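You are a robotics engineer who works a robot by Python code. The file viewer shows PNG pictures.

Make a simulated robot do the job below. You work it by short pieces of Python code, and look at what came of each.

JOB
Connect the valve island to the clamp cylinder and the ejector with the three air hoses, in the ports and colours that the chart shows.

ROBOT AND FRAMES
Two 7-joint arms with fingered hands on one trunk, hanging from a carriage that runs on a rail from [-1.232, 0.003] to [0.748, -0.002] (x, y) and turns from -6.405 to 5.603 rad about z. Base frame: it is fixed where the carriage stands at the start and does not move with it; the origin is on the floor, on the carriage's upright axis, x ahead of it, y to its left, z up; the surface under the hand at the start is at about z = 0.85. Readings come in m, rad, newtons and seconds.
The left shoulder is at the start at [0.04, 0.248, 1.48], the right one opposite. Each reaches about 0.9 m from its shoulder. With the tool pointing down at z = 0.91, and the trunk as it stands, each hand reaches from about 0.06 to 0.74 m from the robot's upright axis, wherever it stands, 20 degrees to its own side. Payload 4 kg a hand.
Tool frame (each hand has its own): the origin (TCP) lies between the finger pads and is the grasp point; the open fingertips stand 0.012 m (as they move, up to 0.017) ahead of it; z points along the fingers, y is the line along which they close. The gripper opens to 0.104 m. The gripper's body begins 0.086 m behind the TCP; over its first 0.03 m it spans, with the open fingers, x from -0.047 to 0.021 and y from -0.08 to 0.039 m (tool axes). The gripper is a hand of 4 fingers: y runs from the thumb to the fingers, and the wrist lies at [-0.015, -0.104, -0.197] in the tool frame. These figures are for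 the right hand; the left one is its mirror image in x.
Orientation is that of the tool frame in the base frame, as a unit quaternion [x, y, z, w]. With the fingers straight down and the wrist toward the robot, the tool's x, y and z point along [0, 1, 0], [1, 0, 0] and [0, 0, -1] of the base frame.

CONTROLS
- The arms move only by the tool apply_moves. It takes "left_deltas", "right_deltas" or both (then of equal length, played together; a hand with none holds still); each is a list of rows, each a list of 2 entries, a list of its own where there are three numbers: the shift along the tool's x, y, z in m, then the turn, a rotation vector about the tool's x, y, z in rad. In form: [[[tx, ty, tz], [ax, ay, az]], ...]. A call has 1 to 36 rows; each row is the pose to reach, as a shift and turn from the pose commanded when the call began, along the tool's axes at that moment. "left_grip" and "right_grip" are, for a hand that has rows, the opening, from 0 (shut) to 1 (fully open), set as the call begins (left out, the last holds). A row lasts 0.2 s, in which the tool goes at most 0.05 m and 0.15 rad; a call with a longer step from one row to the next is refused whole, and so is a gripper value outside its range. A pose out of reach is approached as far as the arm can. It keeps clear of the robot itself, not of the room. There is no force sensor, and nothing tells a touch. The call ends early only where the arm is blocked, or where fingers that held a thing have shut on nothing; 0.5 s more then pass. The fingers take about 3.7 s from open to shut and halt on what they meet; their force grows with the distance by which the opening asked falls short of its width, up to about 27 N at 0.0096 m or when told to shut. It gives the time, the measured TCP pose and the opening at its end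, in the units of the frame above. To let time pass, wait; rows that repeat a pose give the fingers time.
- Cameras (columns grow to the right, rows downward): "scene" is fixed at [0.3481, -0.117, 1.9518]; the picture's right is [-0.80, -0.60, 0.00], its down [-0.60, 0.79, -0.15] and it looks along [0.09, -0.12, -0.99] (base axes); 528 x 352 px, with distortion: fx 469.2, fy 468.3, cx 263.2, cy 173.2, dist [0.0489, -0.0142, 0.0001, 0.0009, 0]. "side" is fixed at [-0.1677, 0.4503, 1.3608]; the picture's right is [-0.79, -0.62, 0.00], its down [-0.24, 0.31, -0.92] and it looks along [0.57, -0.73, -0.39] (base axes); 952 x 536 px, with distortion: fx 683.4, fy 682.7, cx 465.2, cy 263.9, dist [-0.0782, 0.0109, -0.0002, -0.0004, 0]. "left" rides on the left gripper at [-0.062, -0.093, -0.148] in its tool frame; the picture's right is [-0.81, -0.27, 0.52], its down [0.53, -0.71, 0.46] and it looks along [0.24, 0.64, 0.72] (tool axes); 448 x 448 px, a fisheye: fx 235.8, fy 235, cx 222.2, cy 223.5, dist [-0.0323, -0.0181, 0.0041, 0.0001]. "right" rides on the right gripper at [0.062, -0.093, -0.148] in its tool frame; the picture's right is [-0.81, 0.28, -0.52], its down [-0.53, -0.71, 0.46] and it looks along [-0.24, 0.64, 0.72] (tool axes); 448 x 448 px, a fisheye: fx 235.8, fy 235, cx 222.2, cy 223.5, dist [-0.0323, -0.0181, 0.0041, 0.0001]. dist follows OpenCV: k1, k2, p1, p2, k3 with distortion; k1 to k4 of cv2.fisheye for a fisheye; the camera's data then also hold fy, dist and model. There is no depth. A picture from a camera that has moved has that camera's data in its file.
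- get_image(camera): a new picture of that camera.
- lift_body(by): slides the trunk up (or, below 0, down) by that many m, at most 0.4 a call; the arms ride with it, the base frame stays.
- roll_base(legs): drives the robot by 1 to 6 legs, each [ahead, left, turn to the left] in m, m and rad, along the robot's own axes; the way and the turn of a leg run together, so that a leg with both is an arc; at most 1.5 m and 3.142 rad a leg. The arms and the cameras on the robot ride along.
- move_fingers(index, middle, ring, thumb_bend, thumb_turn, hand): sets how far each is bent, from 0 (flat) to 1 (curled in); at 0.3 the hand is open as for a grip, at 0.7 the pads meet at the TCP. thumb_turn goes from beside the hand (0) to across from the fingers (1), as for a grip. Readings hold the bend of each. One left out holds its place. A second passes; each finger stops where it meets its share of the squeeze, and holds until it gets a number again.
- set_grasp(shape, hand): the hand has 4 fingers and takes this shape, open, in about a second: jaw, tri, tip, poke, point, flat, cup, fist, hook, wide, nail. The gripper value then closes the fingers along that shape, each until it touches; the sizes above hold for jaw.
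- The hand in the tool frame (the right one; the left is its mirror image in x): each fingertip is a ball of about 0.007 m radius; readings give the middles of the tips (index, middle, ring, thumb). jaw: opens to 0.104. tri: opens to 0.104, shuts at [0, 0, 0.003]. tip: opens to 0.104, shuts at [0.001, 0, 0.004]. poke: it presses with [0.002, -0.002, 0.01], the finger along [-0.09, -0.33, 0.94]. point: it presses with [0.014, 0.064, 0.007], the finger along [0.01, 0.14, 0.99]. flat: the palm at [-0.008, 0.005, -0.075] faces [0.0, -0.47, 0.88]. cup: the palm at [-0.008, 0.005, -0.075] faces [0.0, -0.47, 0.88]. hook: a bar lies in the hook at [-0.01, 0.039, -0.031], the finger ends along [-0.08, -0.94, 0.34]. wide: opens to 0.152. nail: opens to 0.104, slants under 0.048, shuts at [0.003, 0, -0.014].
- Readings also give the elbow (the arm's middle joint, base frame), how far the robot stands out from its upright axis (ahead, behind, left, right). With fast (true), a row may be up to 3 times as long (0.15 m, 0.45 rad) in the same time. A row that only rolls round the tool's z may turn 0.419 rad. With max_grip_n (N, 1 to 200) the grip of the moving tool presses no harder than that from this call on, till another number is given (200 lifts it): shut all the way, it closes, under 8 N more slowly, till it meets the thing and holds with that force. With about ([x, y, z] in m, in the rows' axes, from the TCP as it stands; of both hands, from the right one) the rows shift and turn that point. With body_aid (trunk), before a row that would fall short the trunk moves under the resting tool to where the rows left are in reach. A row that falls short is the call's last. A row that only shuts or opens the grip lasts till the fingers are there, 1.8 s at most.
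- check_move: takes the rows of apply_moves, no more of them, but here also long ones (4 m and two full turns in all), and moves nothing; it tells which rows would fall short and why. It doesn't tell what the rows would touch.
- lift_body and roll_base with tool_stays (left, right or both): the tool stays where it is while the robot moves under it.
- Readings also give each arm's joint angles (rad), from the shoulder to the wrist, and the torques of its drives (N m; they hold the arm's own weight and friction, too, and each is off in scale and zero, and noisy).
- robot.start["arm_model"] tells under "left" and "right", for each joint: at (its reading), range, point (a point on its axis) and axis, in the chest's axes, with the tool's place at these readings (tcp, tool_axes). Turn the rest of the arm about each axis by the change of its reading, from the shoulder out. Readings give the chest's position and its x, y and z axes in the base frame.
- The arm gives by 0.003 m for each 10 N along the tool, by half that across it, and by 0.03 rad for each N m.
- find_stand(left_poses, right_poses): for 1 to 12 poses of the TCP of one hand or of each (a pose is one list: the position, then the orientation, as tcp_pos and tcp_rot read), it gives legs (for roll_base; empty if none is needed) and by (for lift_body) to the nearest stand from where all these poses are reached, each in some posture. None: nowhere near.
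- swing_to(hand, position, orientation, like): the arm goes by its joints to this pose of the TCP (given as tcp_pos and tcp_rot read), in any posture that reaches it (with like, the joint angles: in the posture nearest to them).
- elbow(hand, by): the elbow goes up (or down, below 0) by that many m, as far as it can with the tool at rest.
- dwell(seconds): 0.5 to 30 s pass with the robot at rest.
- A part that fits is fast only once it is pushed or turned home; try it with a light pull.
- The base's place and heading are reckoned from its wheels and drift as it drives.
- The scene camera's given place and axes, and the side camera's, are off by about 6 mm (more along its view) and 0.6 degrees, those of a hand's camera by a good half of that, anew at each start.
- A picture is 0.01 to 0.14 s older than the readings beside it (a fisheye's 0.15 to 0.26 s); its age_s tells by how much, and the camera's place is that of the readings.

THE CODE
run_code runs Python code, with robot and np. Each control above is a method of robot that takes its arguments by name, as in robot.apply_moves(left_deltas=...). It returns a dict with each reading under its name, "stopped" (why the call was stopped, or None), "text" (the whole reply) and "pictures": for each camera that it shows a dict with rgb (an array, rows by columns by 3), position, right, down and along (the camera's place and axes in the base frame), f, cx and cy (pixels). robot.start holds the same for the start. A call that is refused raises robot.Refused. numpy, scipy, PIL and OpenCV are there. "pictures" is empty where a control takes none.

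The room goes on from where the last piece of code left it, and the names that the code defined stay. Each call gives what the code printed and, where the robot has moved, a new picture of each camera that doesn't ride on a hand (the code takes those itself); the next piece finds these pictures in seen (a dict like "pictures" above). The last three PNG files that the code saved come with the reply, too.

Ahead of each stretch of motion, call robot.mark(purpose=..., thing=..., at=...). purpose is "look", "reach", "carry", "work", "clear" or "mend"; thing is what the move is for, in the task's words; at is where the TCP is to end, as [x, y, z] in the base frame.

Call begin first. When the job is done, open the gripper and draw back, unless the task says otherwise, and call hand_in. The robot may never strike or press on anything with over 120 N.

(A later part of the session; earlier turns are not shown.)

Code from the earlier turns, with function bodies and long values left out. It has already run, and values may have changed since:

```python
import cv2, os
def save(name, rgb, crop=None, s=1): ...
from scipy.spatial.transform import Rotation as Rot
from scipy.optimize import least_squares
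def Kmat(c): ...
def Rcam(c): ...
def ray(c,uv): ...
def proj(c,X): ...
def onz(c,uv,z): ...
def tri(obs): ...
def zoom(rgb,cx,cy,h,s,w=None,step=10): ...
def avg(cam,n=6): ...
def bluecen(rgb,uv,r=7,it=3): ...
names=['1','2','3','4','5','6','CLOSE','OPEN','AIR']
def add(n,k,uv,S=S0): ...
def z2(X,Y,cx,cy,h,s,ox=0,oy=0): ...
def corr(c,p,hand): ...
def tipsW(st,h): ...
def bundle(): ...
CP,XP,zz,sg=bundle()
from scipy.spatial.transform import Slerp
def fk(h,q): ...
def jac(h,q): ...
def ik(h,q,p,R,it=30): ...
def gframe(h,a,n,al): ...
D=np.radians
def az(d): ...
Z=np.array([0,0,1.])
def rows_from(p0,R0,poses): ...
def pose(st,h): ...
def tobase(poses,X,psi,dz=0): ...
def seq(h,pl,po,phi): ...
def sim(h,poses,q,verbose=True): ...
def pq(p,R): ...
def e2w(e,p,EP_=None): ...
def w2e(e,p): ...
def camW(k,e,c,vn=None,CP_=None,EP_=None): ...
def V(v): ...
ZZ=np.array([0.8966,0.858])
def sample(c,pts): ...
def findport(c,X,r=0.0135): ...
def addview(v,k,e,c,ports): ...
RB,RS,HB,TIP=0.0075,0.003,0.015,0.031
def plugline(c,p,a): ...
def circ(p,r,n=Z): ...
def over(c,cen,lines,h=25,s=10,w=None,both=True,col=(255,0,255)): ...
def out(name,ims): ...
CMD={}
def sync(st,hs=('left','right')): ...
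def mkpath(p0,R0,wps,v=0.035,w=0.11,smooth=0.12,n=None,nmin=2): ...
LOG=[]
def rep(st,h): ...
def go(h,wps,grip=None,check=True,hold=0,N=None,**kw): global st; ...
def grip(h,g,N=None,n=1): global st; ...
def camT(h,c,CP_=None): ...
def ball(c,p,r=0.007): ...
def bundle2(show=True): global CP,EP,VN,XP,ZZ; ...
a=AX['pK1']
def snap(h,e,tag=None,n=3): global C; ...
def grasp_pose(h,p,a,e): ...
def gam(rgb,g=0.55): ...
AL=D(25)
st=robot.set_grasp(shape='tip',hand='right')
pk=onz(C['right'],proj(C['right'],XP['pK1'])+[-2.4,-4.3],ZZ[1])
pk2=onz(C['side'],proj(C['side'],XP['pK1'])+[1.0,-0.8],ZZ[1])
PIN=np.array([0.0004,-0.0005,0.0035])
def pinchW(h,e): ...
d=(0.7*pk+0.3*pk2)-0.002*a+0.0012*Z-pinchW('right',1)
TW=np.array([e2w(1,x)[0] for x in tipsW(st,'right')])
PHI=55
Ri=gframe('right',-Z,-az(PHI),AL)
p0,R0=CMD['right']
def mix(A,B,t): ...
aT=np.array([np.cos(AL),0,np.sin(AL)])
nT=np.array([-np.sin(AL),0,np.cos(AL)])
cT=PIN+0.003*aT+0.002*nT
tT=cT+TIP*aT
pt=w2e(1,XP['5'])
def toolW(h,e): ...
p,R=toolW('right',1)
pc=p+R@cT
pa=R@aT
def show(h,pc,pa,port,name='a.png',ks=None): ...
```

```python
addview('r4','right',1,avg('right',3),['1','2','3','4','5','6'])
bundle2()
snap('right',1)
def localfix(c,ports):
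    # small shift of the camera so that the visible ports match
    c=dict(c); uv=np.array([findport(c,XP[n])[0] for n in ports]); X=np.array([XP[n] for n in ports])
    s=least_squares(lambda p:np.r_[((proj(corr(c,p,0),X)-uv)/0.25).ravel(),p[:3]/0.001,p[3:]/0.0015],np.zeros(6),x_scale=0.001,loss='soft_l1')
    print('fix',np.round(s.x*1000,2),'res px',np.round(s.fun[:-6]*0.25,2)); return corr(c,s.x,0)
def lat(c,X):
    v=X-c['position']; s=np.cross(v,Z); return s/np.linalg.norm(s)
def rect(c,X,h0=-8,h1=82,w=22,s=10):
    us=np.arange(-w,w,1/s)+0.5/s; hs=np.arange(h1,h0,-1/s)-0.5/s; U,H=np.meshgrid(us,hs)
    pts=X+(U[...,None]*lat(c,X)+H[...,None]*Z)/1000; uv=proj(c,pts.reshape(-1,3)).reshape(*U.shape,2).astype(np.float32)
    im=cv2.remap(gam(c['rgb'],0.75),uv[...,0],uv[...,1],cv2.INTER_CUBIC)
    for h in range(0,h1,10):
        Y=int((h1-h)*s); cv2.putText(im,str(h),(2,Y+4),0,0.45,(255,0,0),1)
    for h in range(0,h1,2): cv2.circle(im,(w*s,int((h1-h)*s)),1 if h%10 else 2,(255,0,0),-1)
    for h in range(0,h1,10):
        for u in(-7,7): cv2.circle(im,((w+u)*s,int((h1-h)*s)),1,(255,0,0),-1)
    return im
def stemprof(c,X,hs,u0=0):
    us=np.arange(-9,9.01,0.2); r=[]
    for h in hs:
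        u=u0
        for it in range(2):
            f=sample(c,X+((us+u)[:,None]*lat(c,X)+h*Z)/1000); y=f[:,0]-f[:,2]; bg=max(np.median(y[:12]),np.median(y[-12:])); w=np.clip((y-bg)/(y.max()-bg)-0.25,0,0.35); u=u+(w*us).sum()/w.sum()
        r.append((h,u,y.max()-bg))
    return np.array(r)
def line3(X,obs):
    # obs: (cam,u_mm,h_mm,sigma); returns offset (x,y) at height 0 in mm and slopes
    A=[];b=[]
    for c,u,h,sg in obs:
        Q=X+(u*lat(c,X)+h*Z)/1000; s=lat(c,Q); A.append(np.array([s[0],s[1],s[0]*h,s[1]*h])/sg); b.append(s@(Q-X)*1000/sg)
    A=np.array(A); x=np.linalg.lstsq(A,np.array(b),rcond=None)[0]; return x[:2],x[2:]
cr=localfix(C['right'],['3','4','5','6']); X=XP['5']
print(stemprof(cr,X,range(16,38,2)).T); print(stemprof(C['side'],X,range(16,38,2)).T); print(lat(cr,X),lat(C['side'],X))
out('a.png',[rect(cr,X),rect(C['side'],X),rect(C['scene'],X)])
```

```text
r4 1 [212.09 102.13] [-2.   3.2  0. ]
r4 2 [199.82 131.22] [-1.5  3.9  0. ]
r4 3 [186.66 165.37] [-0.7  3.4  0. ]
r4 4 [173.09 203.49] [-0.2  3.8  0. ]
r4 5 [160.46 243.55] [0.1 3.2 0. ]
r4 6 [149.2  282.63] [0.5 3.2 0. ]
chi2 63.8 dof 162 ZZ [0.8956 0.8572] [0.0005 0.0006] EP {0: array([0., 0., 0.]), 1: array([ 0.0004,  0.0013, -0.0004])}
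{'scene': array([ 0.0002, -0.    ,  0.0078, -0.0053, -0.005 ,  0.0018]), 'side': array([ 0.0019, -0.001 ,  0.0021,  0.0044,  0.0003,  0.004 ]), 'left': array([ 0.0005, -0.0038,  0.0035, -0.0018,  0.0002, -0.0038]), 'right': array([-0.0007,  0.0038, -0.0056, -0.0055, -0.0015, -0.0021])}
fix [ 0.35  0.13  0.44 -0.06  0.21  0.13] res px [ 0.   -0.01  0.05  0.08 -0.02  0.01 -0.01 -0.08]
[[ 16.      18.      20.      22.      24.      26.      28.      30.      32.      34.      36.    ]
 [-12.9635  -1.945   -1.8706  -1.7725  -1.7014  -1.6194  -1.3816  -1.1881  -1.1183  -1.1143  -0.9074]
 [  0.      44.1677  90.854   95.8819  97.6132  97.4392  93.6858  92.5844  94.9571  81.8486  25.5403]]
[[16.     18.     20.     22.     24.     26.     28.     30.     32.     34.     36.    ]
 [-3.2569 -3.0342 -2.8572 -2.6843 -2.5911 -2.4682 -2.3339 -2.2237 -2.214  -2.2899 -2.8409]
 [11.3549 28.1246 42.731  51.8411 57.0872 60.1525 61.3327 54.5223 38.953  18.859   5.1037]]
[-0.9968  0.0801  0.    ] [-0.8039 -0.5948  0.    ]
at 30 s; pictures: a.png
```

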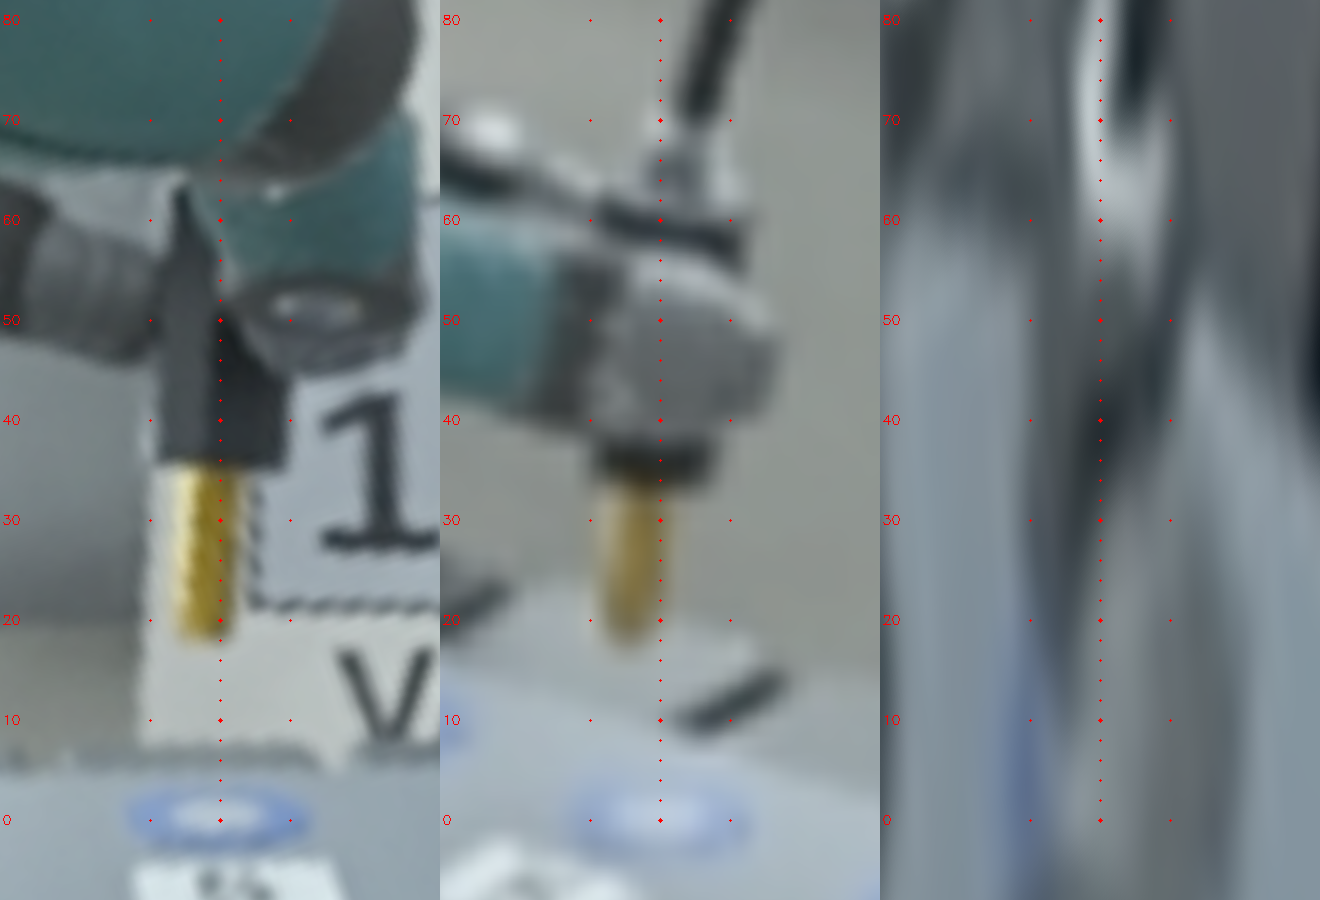

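```python
o,sl=line3(X,[(cr,-1.9,19,.2),(cr,-1.05,33,.2),(C['side'],-3.05,18,.3),(C['side'],-2.3,28,.3),(C['side'],1.8,65,.6)]); print(o,sl)
def plan_align(h,e,X,o,sl,htip,hgoal,yaw=0,k=1.0):
    tip=X+np.r_[o+sl*htip,htip]/1000; up=np.r_[sl,1]; up/=np.linalg.norm(up)
    rv=np.cross(up,Z); dR=(Rot.from_rotvec(Z*D(yaw))*Rot.from_rotvec(k*rv)).as_matrix()
    p,R=toolW(h,e); pc,Rc=CMD[h]
    pn=X+hgoal/1000*Z-dR@(tip-p)
    print('tip off',(tip-X)*1000,'tilt',np.degrees(rv),'tip in tool',R.T@(tip-p),'axis in tool',-R.T@up)
    return pc+(pn-p),dR@Rc
pn,Rn=plan_align('right',1,X,o,sl,17.8,4.5,yaw=-8)
ch=np.array(st['chest position']); CA=np.array(st['chest axes']).T
q,e_,_=ik('right',st['right_joint angles'],CA.T@(pn-ch),CA.T@Rn); print(q,e_)
go('right',[(pn,Rn)],w=0.06)
snap('right',1); cr=localfix(C['right'],['3','4','5','6'])
print(stemprof(cr,X,range(4,24,2)).T); print(stemprof(C['side'],X,range(4,24,2)).T)
out('a.png',[rect(cr,X),rect(C['side'],X)])
```

```text
[3.3323 3.9437] [-0.0664 -0.0834]
tip off [ 2.1508  2.4598 17.8   ] tilt [-4.7496  3.7815  0.    ] tip in tool [0.032  0.0001 0.0161] axis in tool [0.9453 0.0035 0.3263]
[-0.5815 -0.3302  0.1972  1.7198 -0.8907  0.2819 -0.7318] 2.115617167493516e-14
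right t 34.1 stop None tcp [ 0.457  -0.3892  0.9367] err mm [-0.3 -0.3  0.6] rot [-0.001 -0.001 -0.002] open 0.0106 bend [0.67, 1.0, 1.0, 0.65, 1.0]
   tips [[0.0009, 0.0103, 0.0043], [-0.0077, -0.0017, -0.0593], [-0.0248, -0.0035, -0.0658], [0.001, -0.013, 0.0033]] 
   q [-0.586, 0.12, -0.166, 1.724, 1.028, 0.314, -2.293] tau [0.01, 0.45, 1.0, 7.82, -0.18, 0.74, -0.06] chest [0.7279, -0.0025, 1.4805]
    ["right joints allow a turn about the tool's z of: [2.443, -0.175]"]
fix [-0.19 -0.18  2.38  0.36  0.11 -0.19] res px [ 0.05 -0.14 -0.43  0.39  0.06  0.12  0.14 -0.86]
[[ 4.      6.      8.     10.     12.     14.     16.     18.     20.     22.    ]
 [-1.2601 -0.4474 -0.429  -0.4608 -0.4136 -0.3892 -0.2188 -0.3809 -0.5193 -0.5089]
 [ 1.3292 29.0059 61.7781 78.6641 82.6182 84.1855 82.3417 87.6762 92.0536 64.0476]]
[[ 4.      6.      8.     10.     12.     14.     16.     18.     20.     22.    ]
 [-0.4268 -0.4888 -0.4333 -0.4815 -0.5483 -0.6455 -0.6763 -0.639  -0.5816 -0.4033]
 [10.7612 21.6953 35.8835 43.7705 45.4784 47.1709 46.3429 40.2572 24.4864  8.093 ]]
at 35 s; pictures: scene, side, a.png
```

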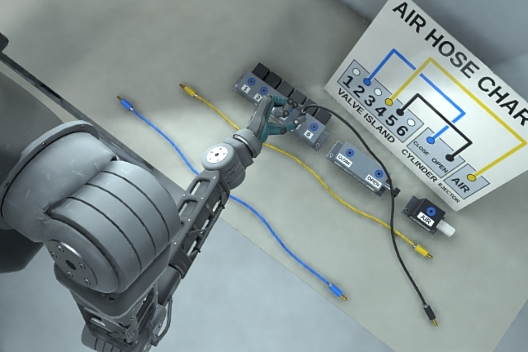

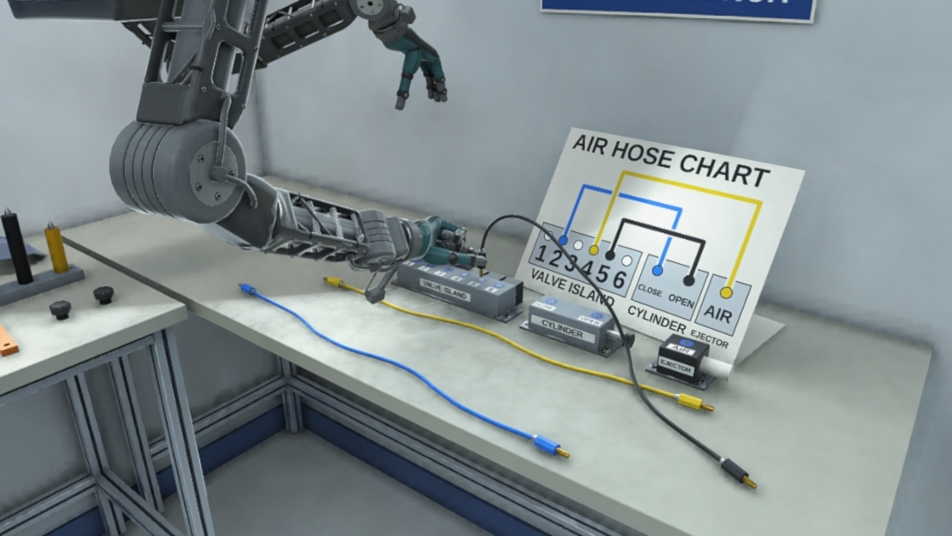

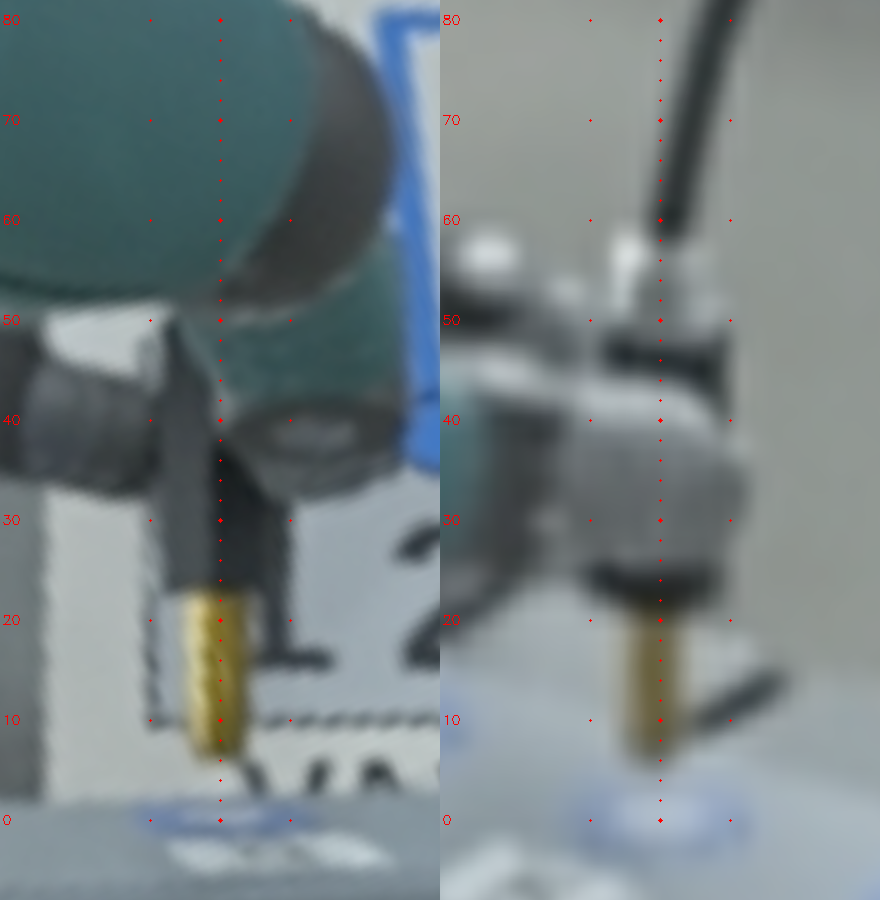

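```python
def shift(h,d,**kw):
    p,R=CMD[h]; return go(h,[(p+np.array(d)/1000,R)],**kw)
def look(h,e,X,ks=('side',),name='a.png'):
    snap(h,e); out(name,[rect(C[k],X) for k in (h,)+tuple(ks)])
p,R=CMD['right']
go('right',[(p+np.array([-0.5,-0.1,-3])/1000,R),(p+np.array([-0.5,-0.1,-11])/1000,R)],v=0.003)
look('right',1,X)
```

```text
right t 36.0 stop None tcp [ 0.4572 -0.3898  0.927 ] err mm [ 0.4 -0.8  1.9] rot [-0.003 -0.002 -0.003] open 0.0106 bend [0.67, 1.0, 1.0, 0.65, 1.0]
   tips [[0.0009, 0.0103, 0.0043], [-0.0077, -0.0017, -0.0593], [-0.0248, -0.0035, -0.0658], [0.001, -0.013, 0.0033]] 
   q [-0.564, 0.143, -0.187, 1.681, 1.016, 0.347, -2.253] tau [-1.21, 1.26, 0.89, 6.56, -0.03, 0.51, -0.05] chest [0.7278, -0.0026, 1.4806]
    ["right joints allow a turn about the tool's z of: [2.443, -0.175]"]
at 36 s; pictures: scene, side, a.png
```

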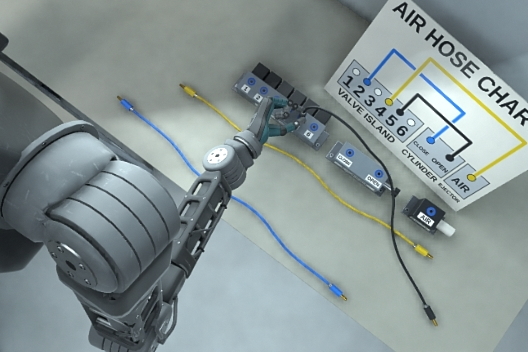

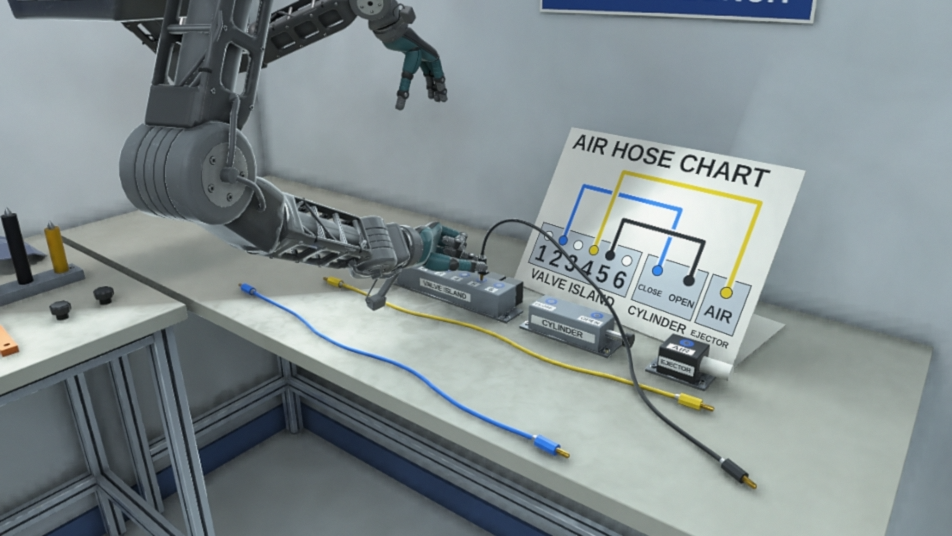

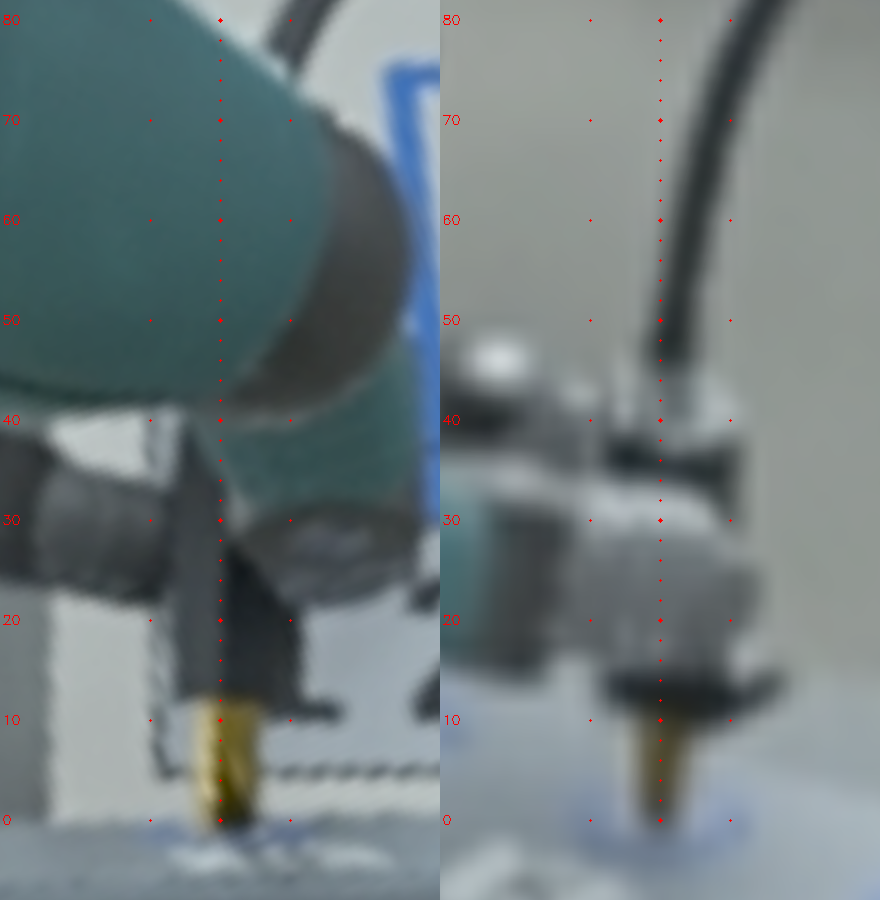

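```python
robot.mark(purpose="work",thing="press black hose plug home in port 5",at=[float(x) for x in CMD['right'][0]-0.0145*Z])
shift('right',[0.3,0.1,-14.5],v=0.004,hold=1)
look('right',1,X)
```

```text
right t 37.6 stop None tcp [ 0.457  -0.3915  0.9158] err mm [-0.1 -2.6  5.2] rot [-0.013 -0.001 -0.002] open 0.0098 bend [0.68, 1.0, 1.0, 0.65, 1.0]
   tips [[0.0031, 0.0106, 0.0046], [-0.0077, -0.0017, -0.0593], [-0.0248, -0.0035, -0.0658], [-0.0028, -0.0127, 0.0021]] 
   q [-0.539, 0.162, -0.216, 1.628, 0.995, 0.393, -2.211] tau [-4.11, 1.35, 0.62, 2.28, 0.78, -0.92, 0.18] chest [0.7276, -0.0028, 1.4806]
    ["right joints allow a turn about the tool's z of: [2.269, -0.175]"]
at 38 s; pictures: scene, side, a.png
```

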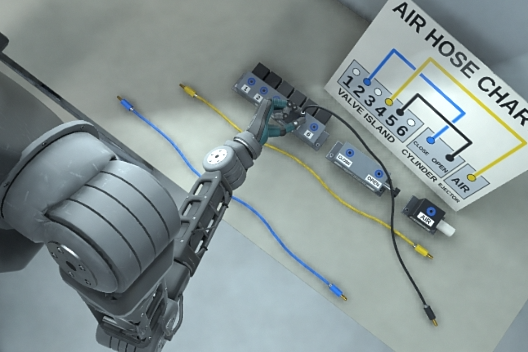

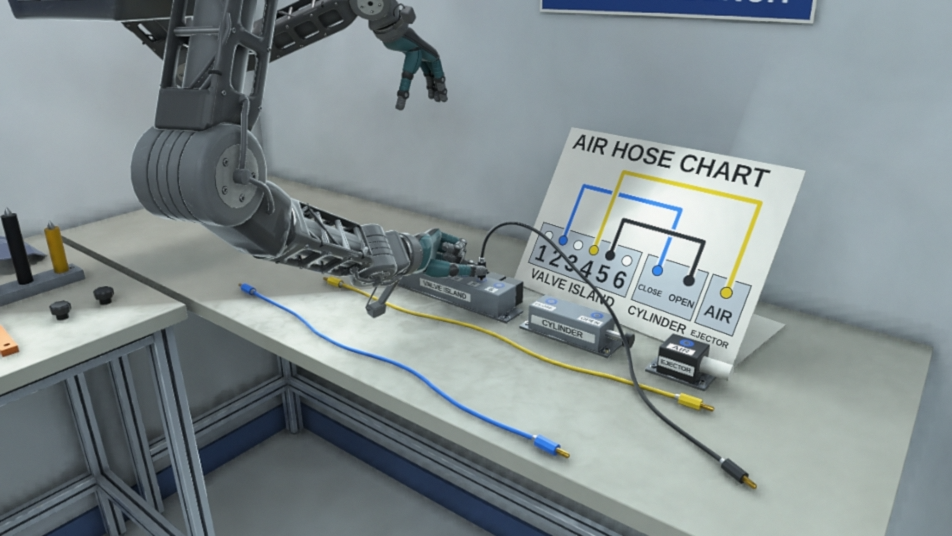

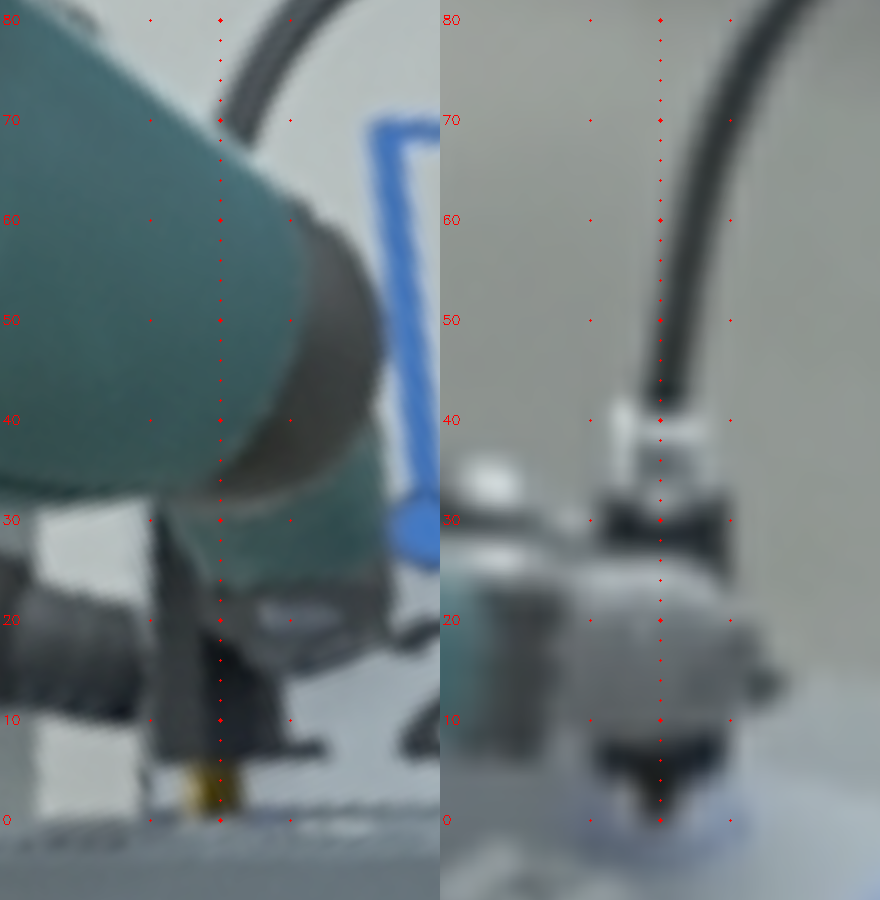

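```python
def force(h,s,s0):
    q=s[h+'_joint angles']; p,R,J,_=jac(h,q); dt=np.array(s[h+'_joint torques'])-np.array(s0[h+'_joint torques']); w=1/np.array([.7,.7,.4,.4,.15,.15,.06])
    F=np.linalg.lstsq(J[:3].T*w[:,None],dt*w,rcond=None)[0]; return np.array(s['chest axes']).T@F
print(force('right',LOG[-2][2],LOG[-3][2]),force('right',LOG[-1][2],LOG[-3][2])); ST_FREE=LOG[-3][2]
c8=avg('right',8); s8=avg('side',8)
out('a.png',[zoom(gam(cr['rgb']),205,255,40,8),zoom(gam(c8['rgb']),205,255,40,8),zoom(gam(s8['rgb'],.7),465,268,40,8)])
save('b.png',c8['rgb'],None,2)
print(C['right']['position'])
```

```text
[-0.3087  1.2476 -1.6794] [ -0.7183   0.0495 -11.4119]
[ 0.4964 -0.2043  0.9048]
at 38 s; pictures: a.png, b.png
```

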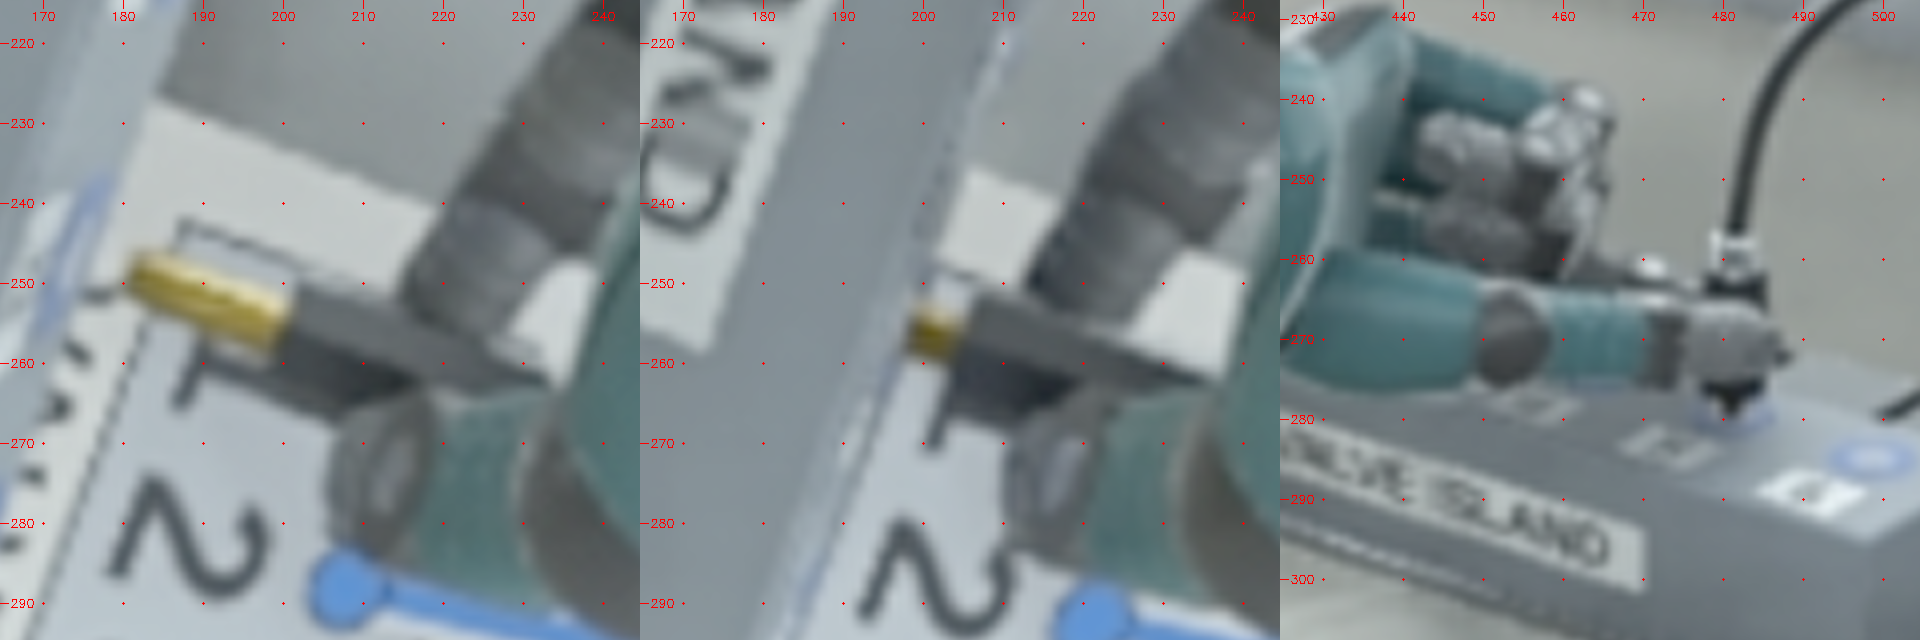

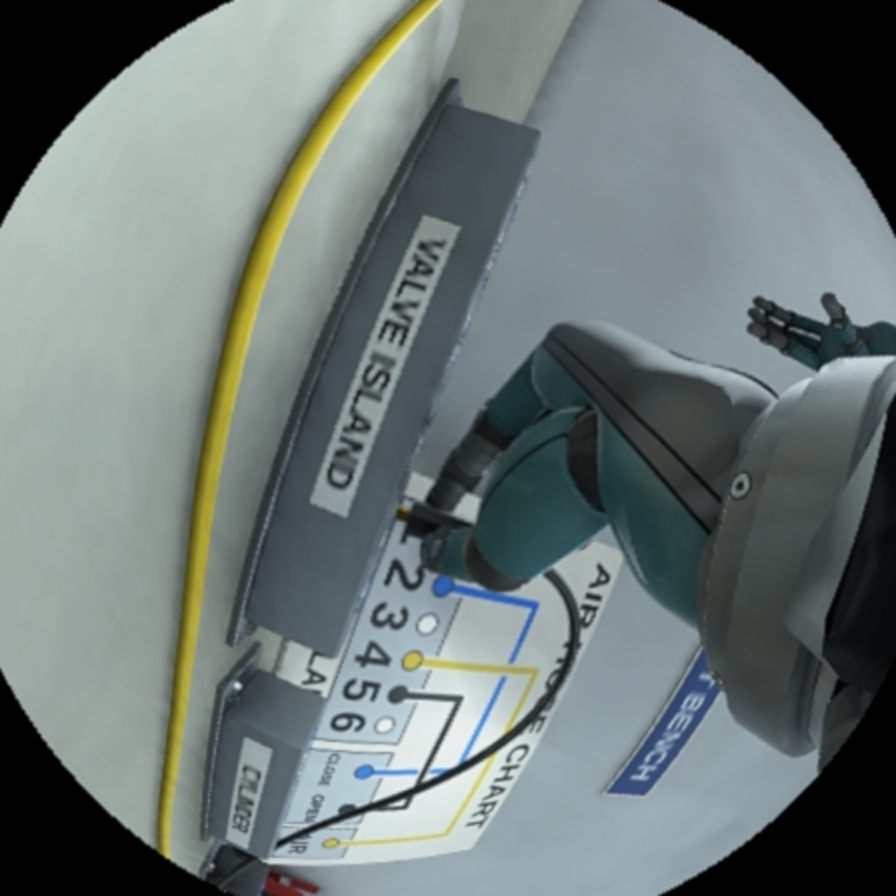

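```python
grip('right',0,N=200); print(force('right',st,ST_FREE))
shift('right',[0,0.5,-3],v=0.002,hold=1); print(force('right',st,ST_FREE))
look('right',1,X)
c9=avg('right',6)
out('b.png',[zoom(gam(c8['rgb']),205,255,40,8),zoom(gam(c9['rgb']),205,255,40,8)])
```

```text
right t 38.3 stop None tcp [ 0.4575 -0.3902  0.9149] err mm [ 0.4 -1.3  4.3] rot [-0.01  -0.002 -0.001] open 0.0082 bend [0.68, 1.0, 1.0, 0.65, 1.0]
   tips [[0.0003, 0.0095, 0.0037], [-0.0077, -0.0017, -0.0593], [-0.0248, -0.0035, -0.0658], [-0.0027, -0.0119, 0.0017]] 
   q [-0.539, 0.162, -0.216, 1.628, 0.995, 0.391, -2.213] tau [-2.87, 0.42, 0.78, 3.26, 0.66, -0.69, 0.16] chest [0.7276, -0.0027, 1.4805]
    ["right joints allow a turn about the tool's z of: [2.269, -0.175]"]
[ -0.5518  -1.2487 -10.1228]
right t 39.4 stop None tcp [ 0.4579 -0.3901  0.9132] err mm [ 0.8 -1.7  5.6] rot [-0.011 -0.    -0.001] open 0.0073 bend [0.68, 1.0, 1.0, 0.65, 1.0]
   tips [[0.0003, 0.0095, 0.0037], [-0.0077, -0.0017, -0.0593], [-0.0248, -0.0035, -0.0658], [-0.0027, -0.0118, 0.0021]] 
   q [-0.536, 0.166, -0.222, 1.618, 0.99, 0.401, -2.204] tau [-4.1, 1.18, 0.44, 1.38, 0.99, -1.24, 0.35] chest [0.7275, -0.0027, 1.4806]
    ["right joints allow a turn about the tool's z of: [2.269, -0.175]"]
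[ -0.6593  -1.6099 -14.3557]
at 39 s; pictures: scene, side, a.png, b.png
```

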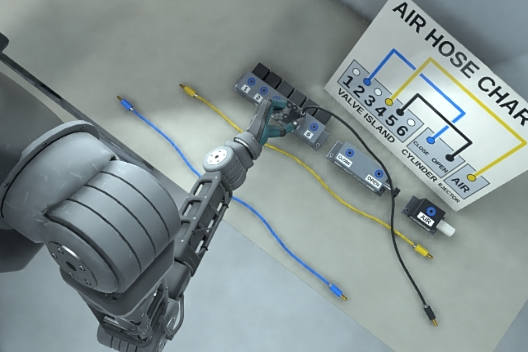

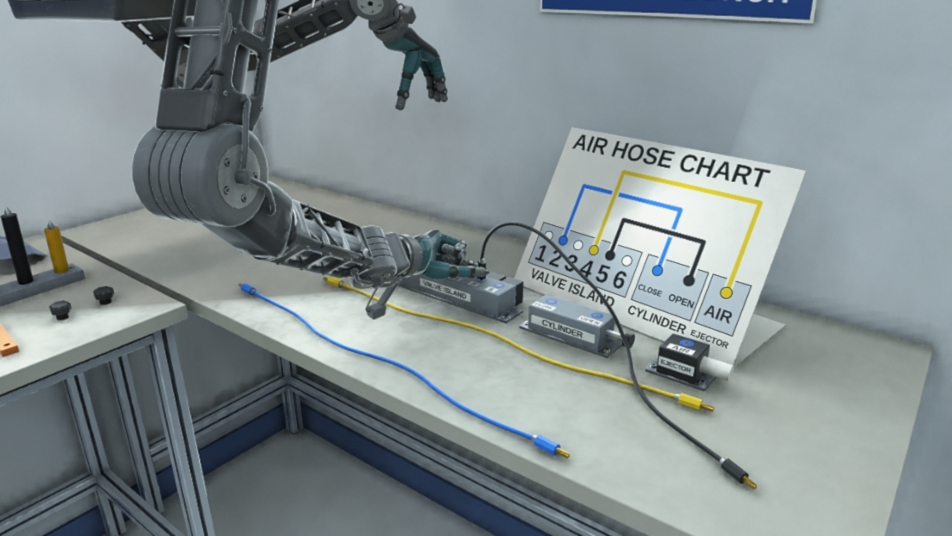

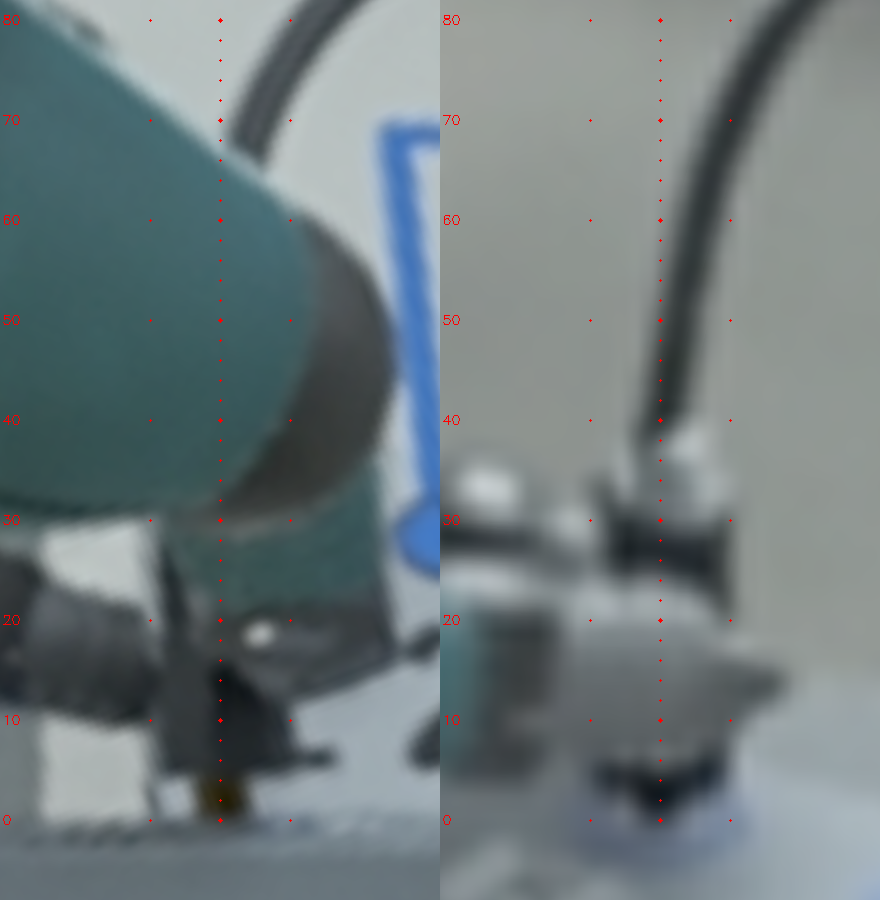

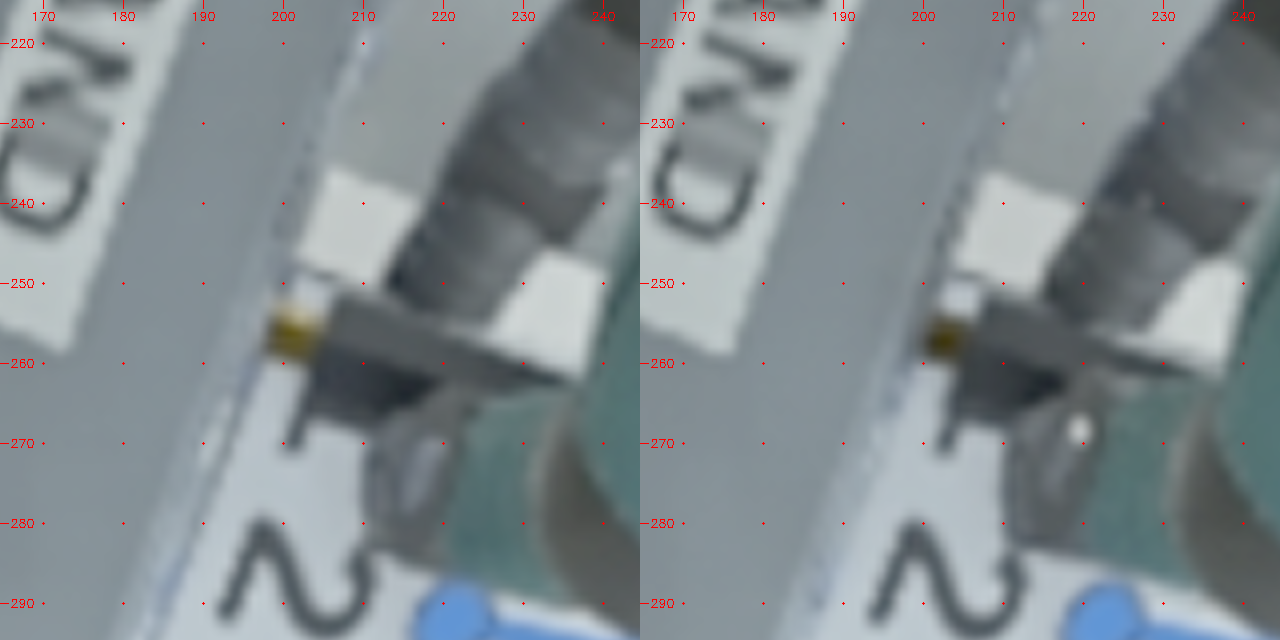

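```python
shift('right',[0,0.3,-4],v=0.002,hold=1); print(force('right',st,ST_FREE))
look('right',1,X)
c10=avg('right',6)
out('b.png',[zoom(gam(c9['rgb']),205,255,40,8),zoom(gam(c10['rgb']),205,255,40,8)])
```

```text
right t 40.5 stop None tcp [ 0.4573 -0.39    0.9097] err mm [ 0.2 -1.9  6.1] rot [-0.011 -0.    -0.001] open 0.0073 bend [0.68, 1.0, 1.0, 0.65, 1.0]
   tips [[0.0003, 0.0095, 0.0037], [-0.0077, -0.0017, -0.0593], [-0.0248, -0.0035, -0.0658], [-0.0027, -0.0118, 0.0021]] 
   q [-0.529, 0.171, -0.227, 1.604, 0.986, 0.408, -2.192] tau [-3.66, 1.38, 0.91, 1.44, 1.03, -1.16, 0.33] chest [0.7276, -0.0026, 1.4806]
    ["right joints allow a turn about the tool's z of: [2.269, -0.175]"]
[ -1.453   -2.511  -14.6624]
at 41 s; pictures: scene, side, a.png, b.png
```

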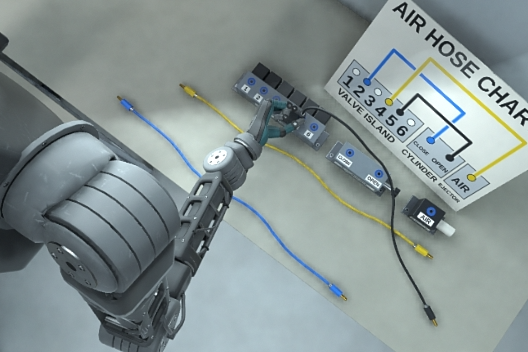

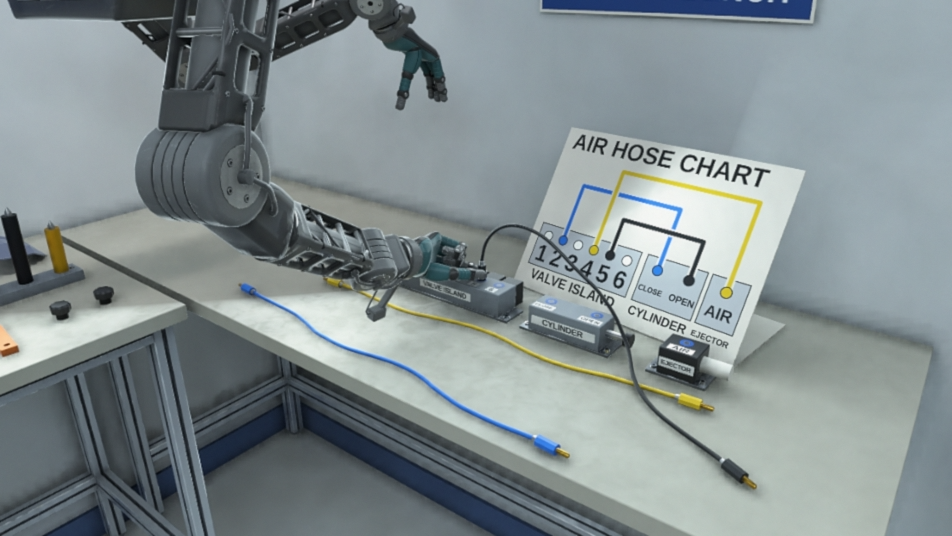

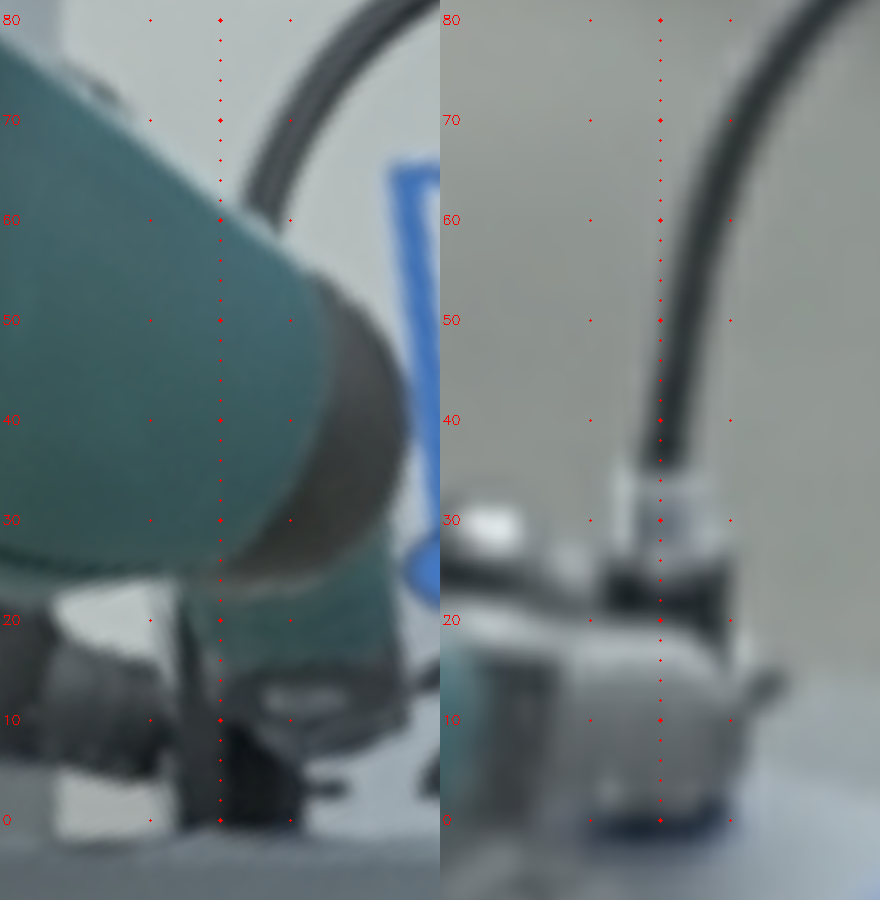

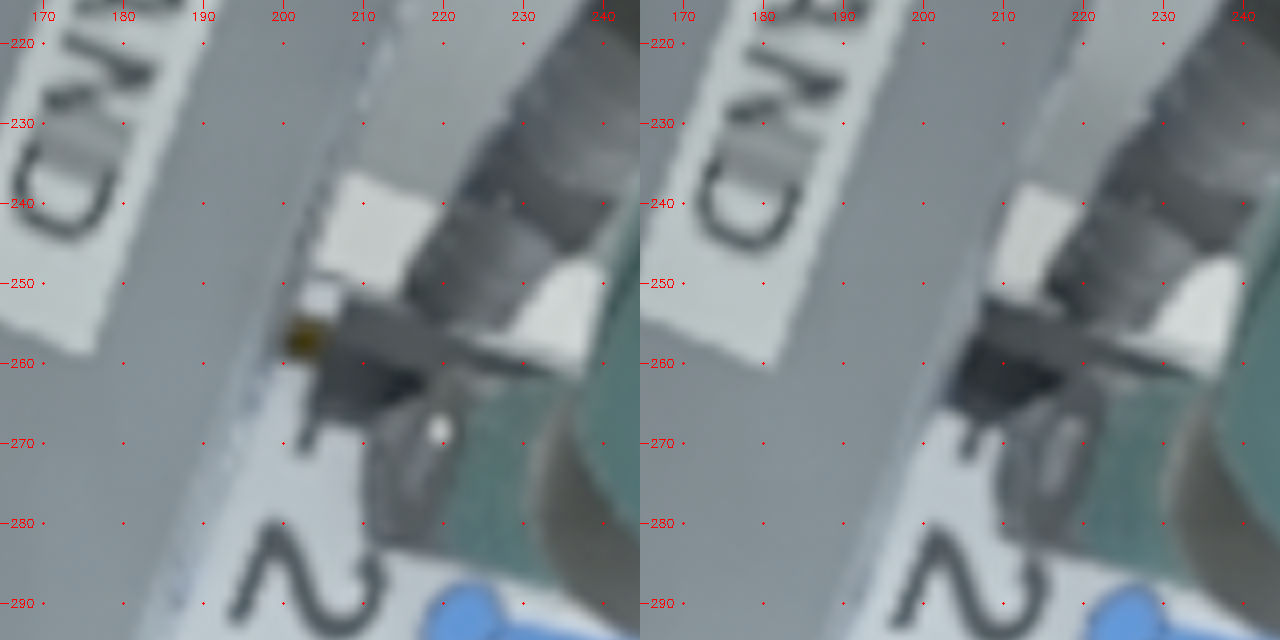

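```python
robot.mark(purpose="work",thing="light pull on black hose plug in port 5",at=[float(x) for x in CMD['right'][0]+0.010*Z])
shift('right',[0,-0.8,10],v=0.004); print(force('right',st,ST_FREE))
look('right',1,X)
```

```text
right t 41.7 stop None tcp [ 0.4575 -0.3888  0.9125] err mm [ 0.4  0.1 -1.1] rot [ 0.005 -0.     0.002] open 0.0072 bend [0.68, 1.0, 1.0, 0.65, 1.0]
   tips [[0.0003, 0.0095, 0.0037], [-0.0077, -0.0017, -0.0593], [-0.0248, -0.0035, -0.0658], [0.0008, -0.0125, 0.0019]] 
   q [-0.541, 0.157, -0.206, 1.628, 0.995, 0.375, -2.215] tau [0.63, 0.39, 0.86, 8.44, -0.23, 0.92, -0.05] chest [0.7278, -0.0025, 1.4803]
    ["right joints allow a turn about the tool's z of: [2.443, -0.175]"]
[ 0.2461 -0.2776  1.0484]
at 42 s; pictures: scene, side, a.png
```

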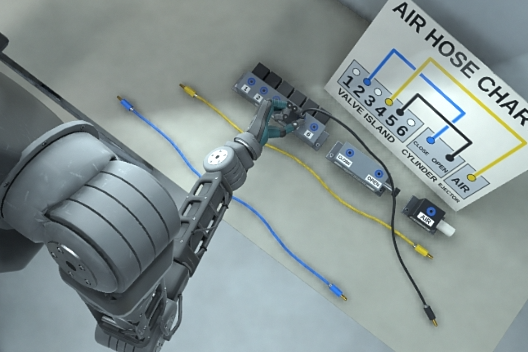

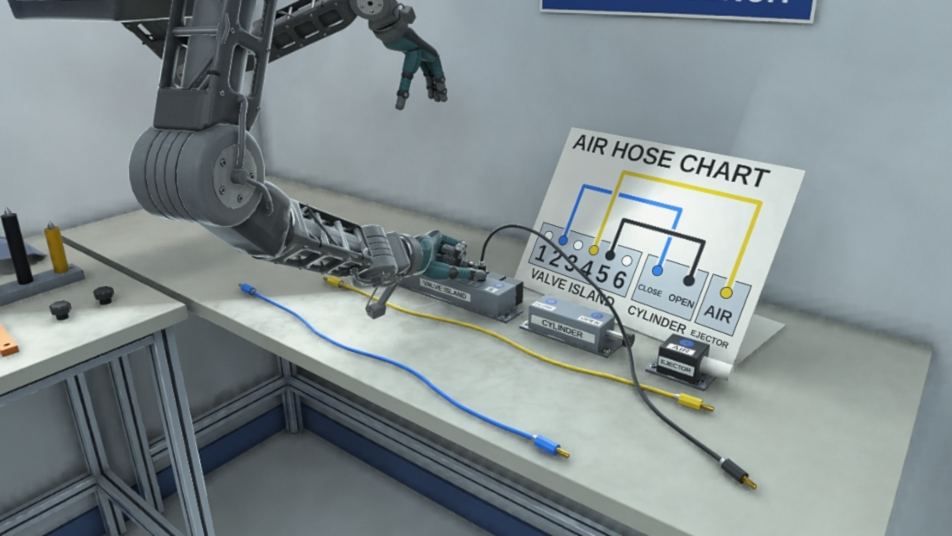

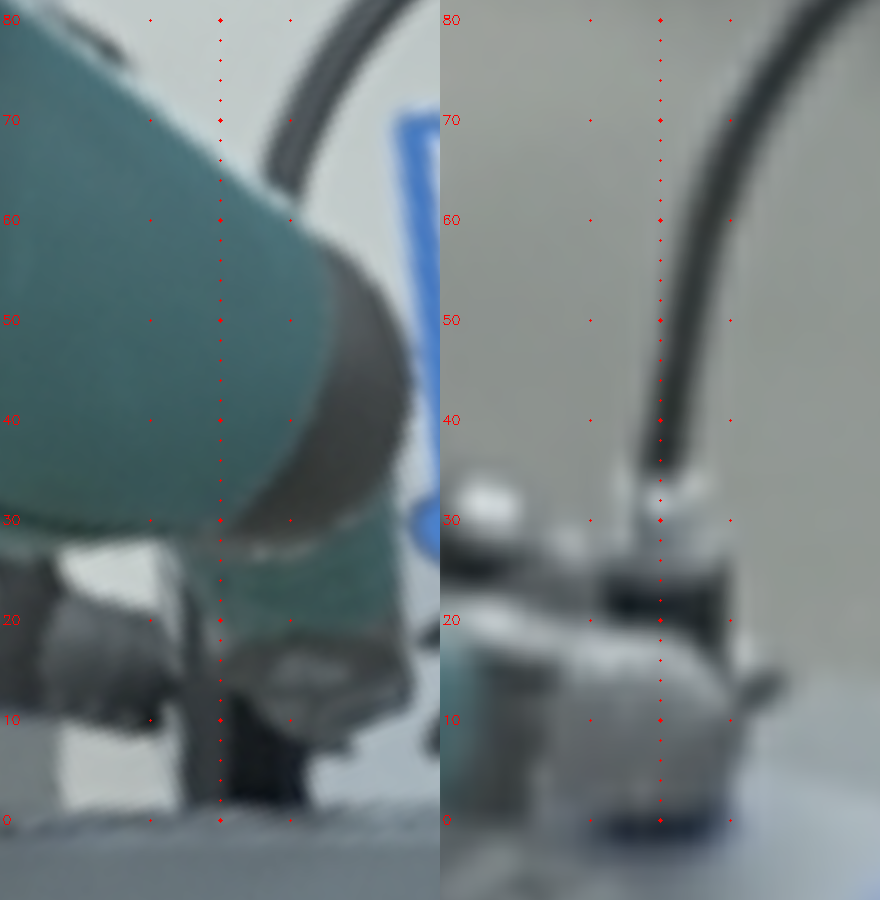

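```python
shift('right',[0,0,2],v=0.004); print(force('right',st,ST_FREE))
look('right',1,X)
for uv in [(430,312),(436,324),(338,292)]: print(onz(C['scene'],uv,0.857))
```

```text
right t 42.6 stop None tcp [ 0.4564 -0.3901  0.9157] err mm [-0.7 -1.2  0.1] rot [0.001 0.001 0.002] open 0.0072 bend [0.68, 1.0, 1.0, 0.65, 1.0]
   tips [[0.0018, 0.0087, 0.0039], [-0.0077, -0.0017, -0.0593], [-0.0248, -0.0035, -0.0658], [0.0034, -0.0127, 0.0026]] 
   q [-0.545, 0.154, -0.201, 1.637, 0.995, 0.368, -2.222] tau [1.15, 1.2, 0.83, 9.71, -0.43, 1.31, -0.08] chest [0.7278, -0.0024, 1.4805]
    ["right joints allow a turn about the tool's z of: [2.443, -0.175]"]
[0.3691 0.4012 3.8288]
[-0.0349 -0.2143  0.857 ]
[-0.0594 -0.2009  0.857 ]
[ 0.1516 -0.1262  0.857 ]
at 43 s; pictures: scene, side, a.png
```

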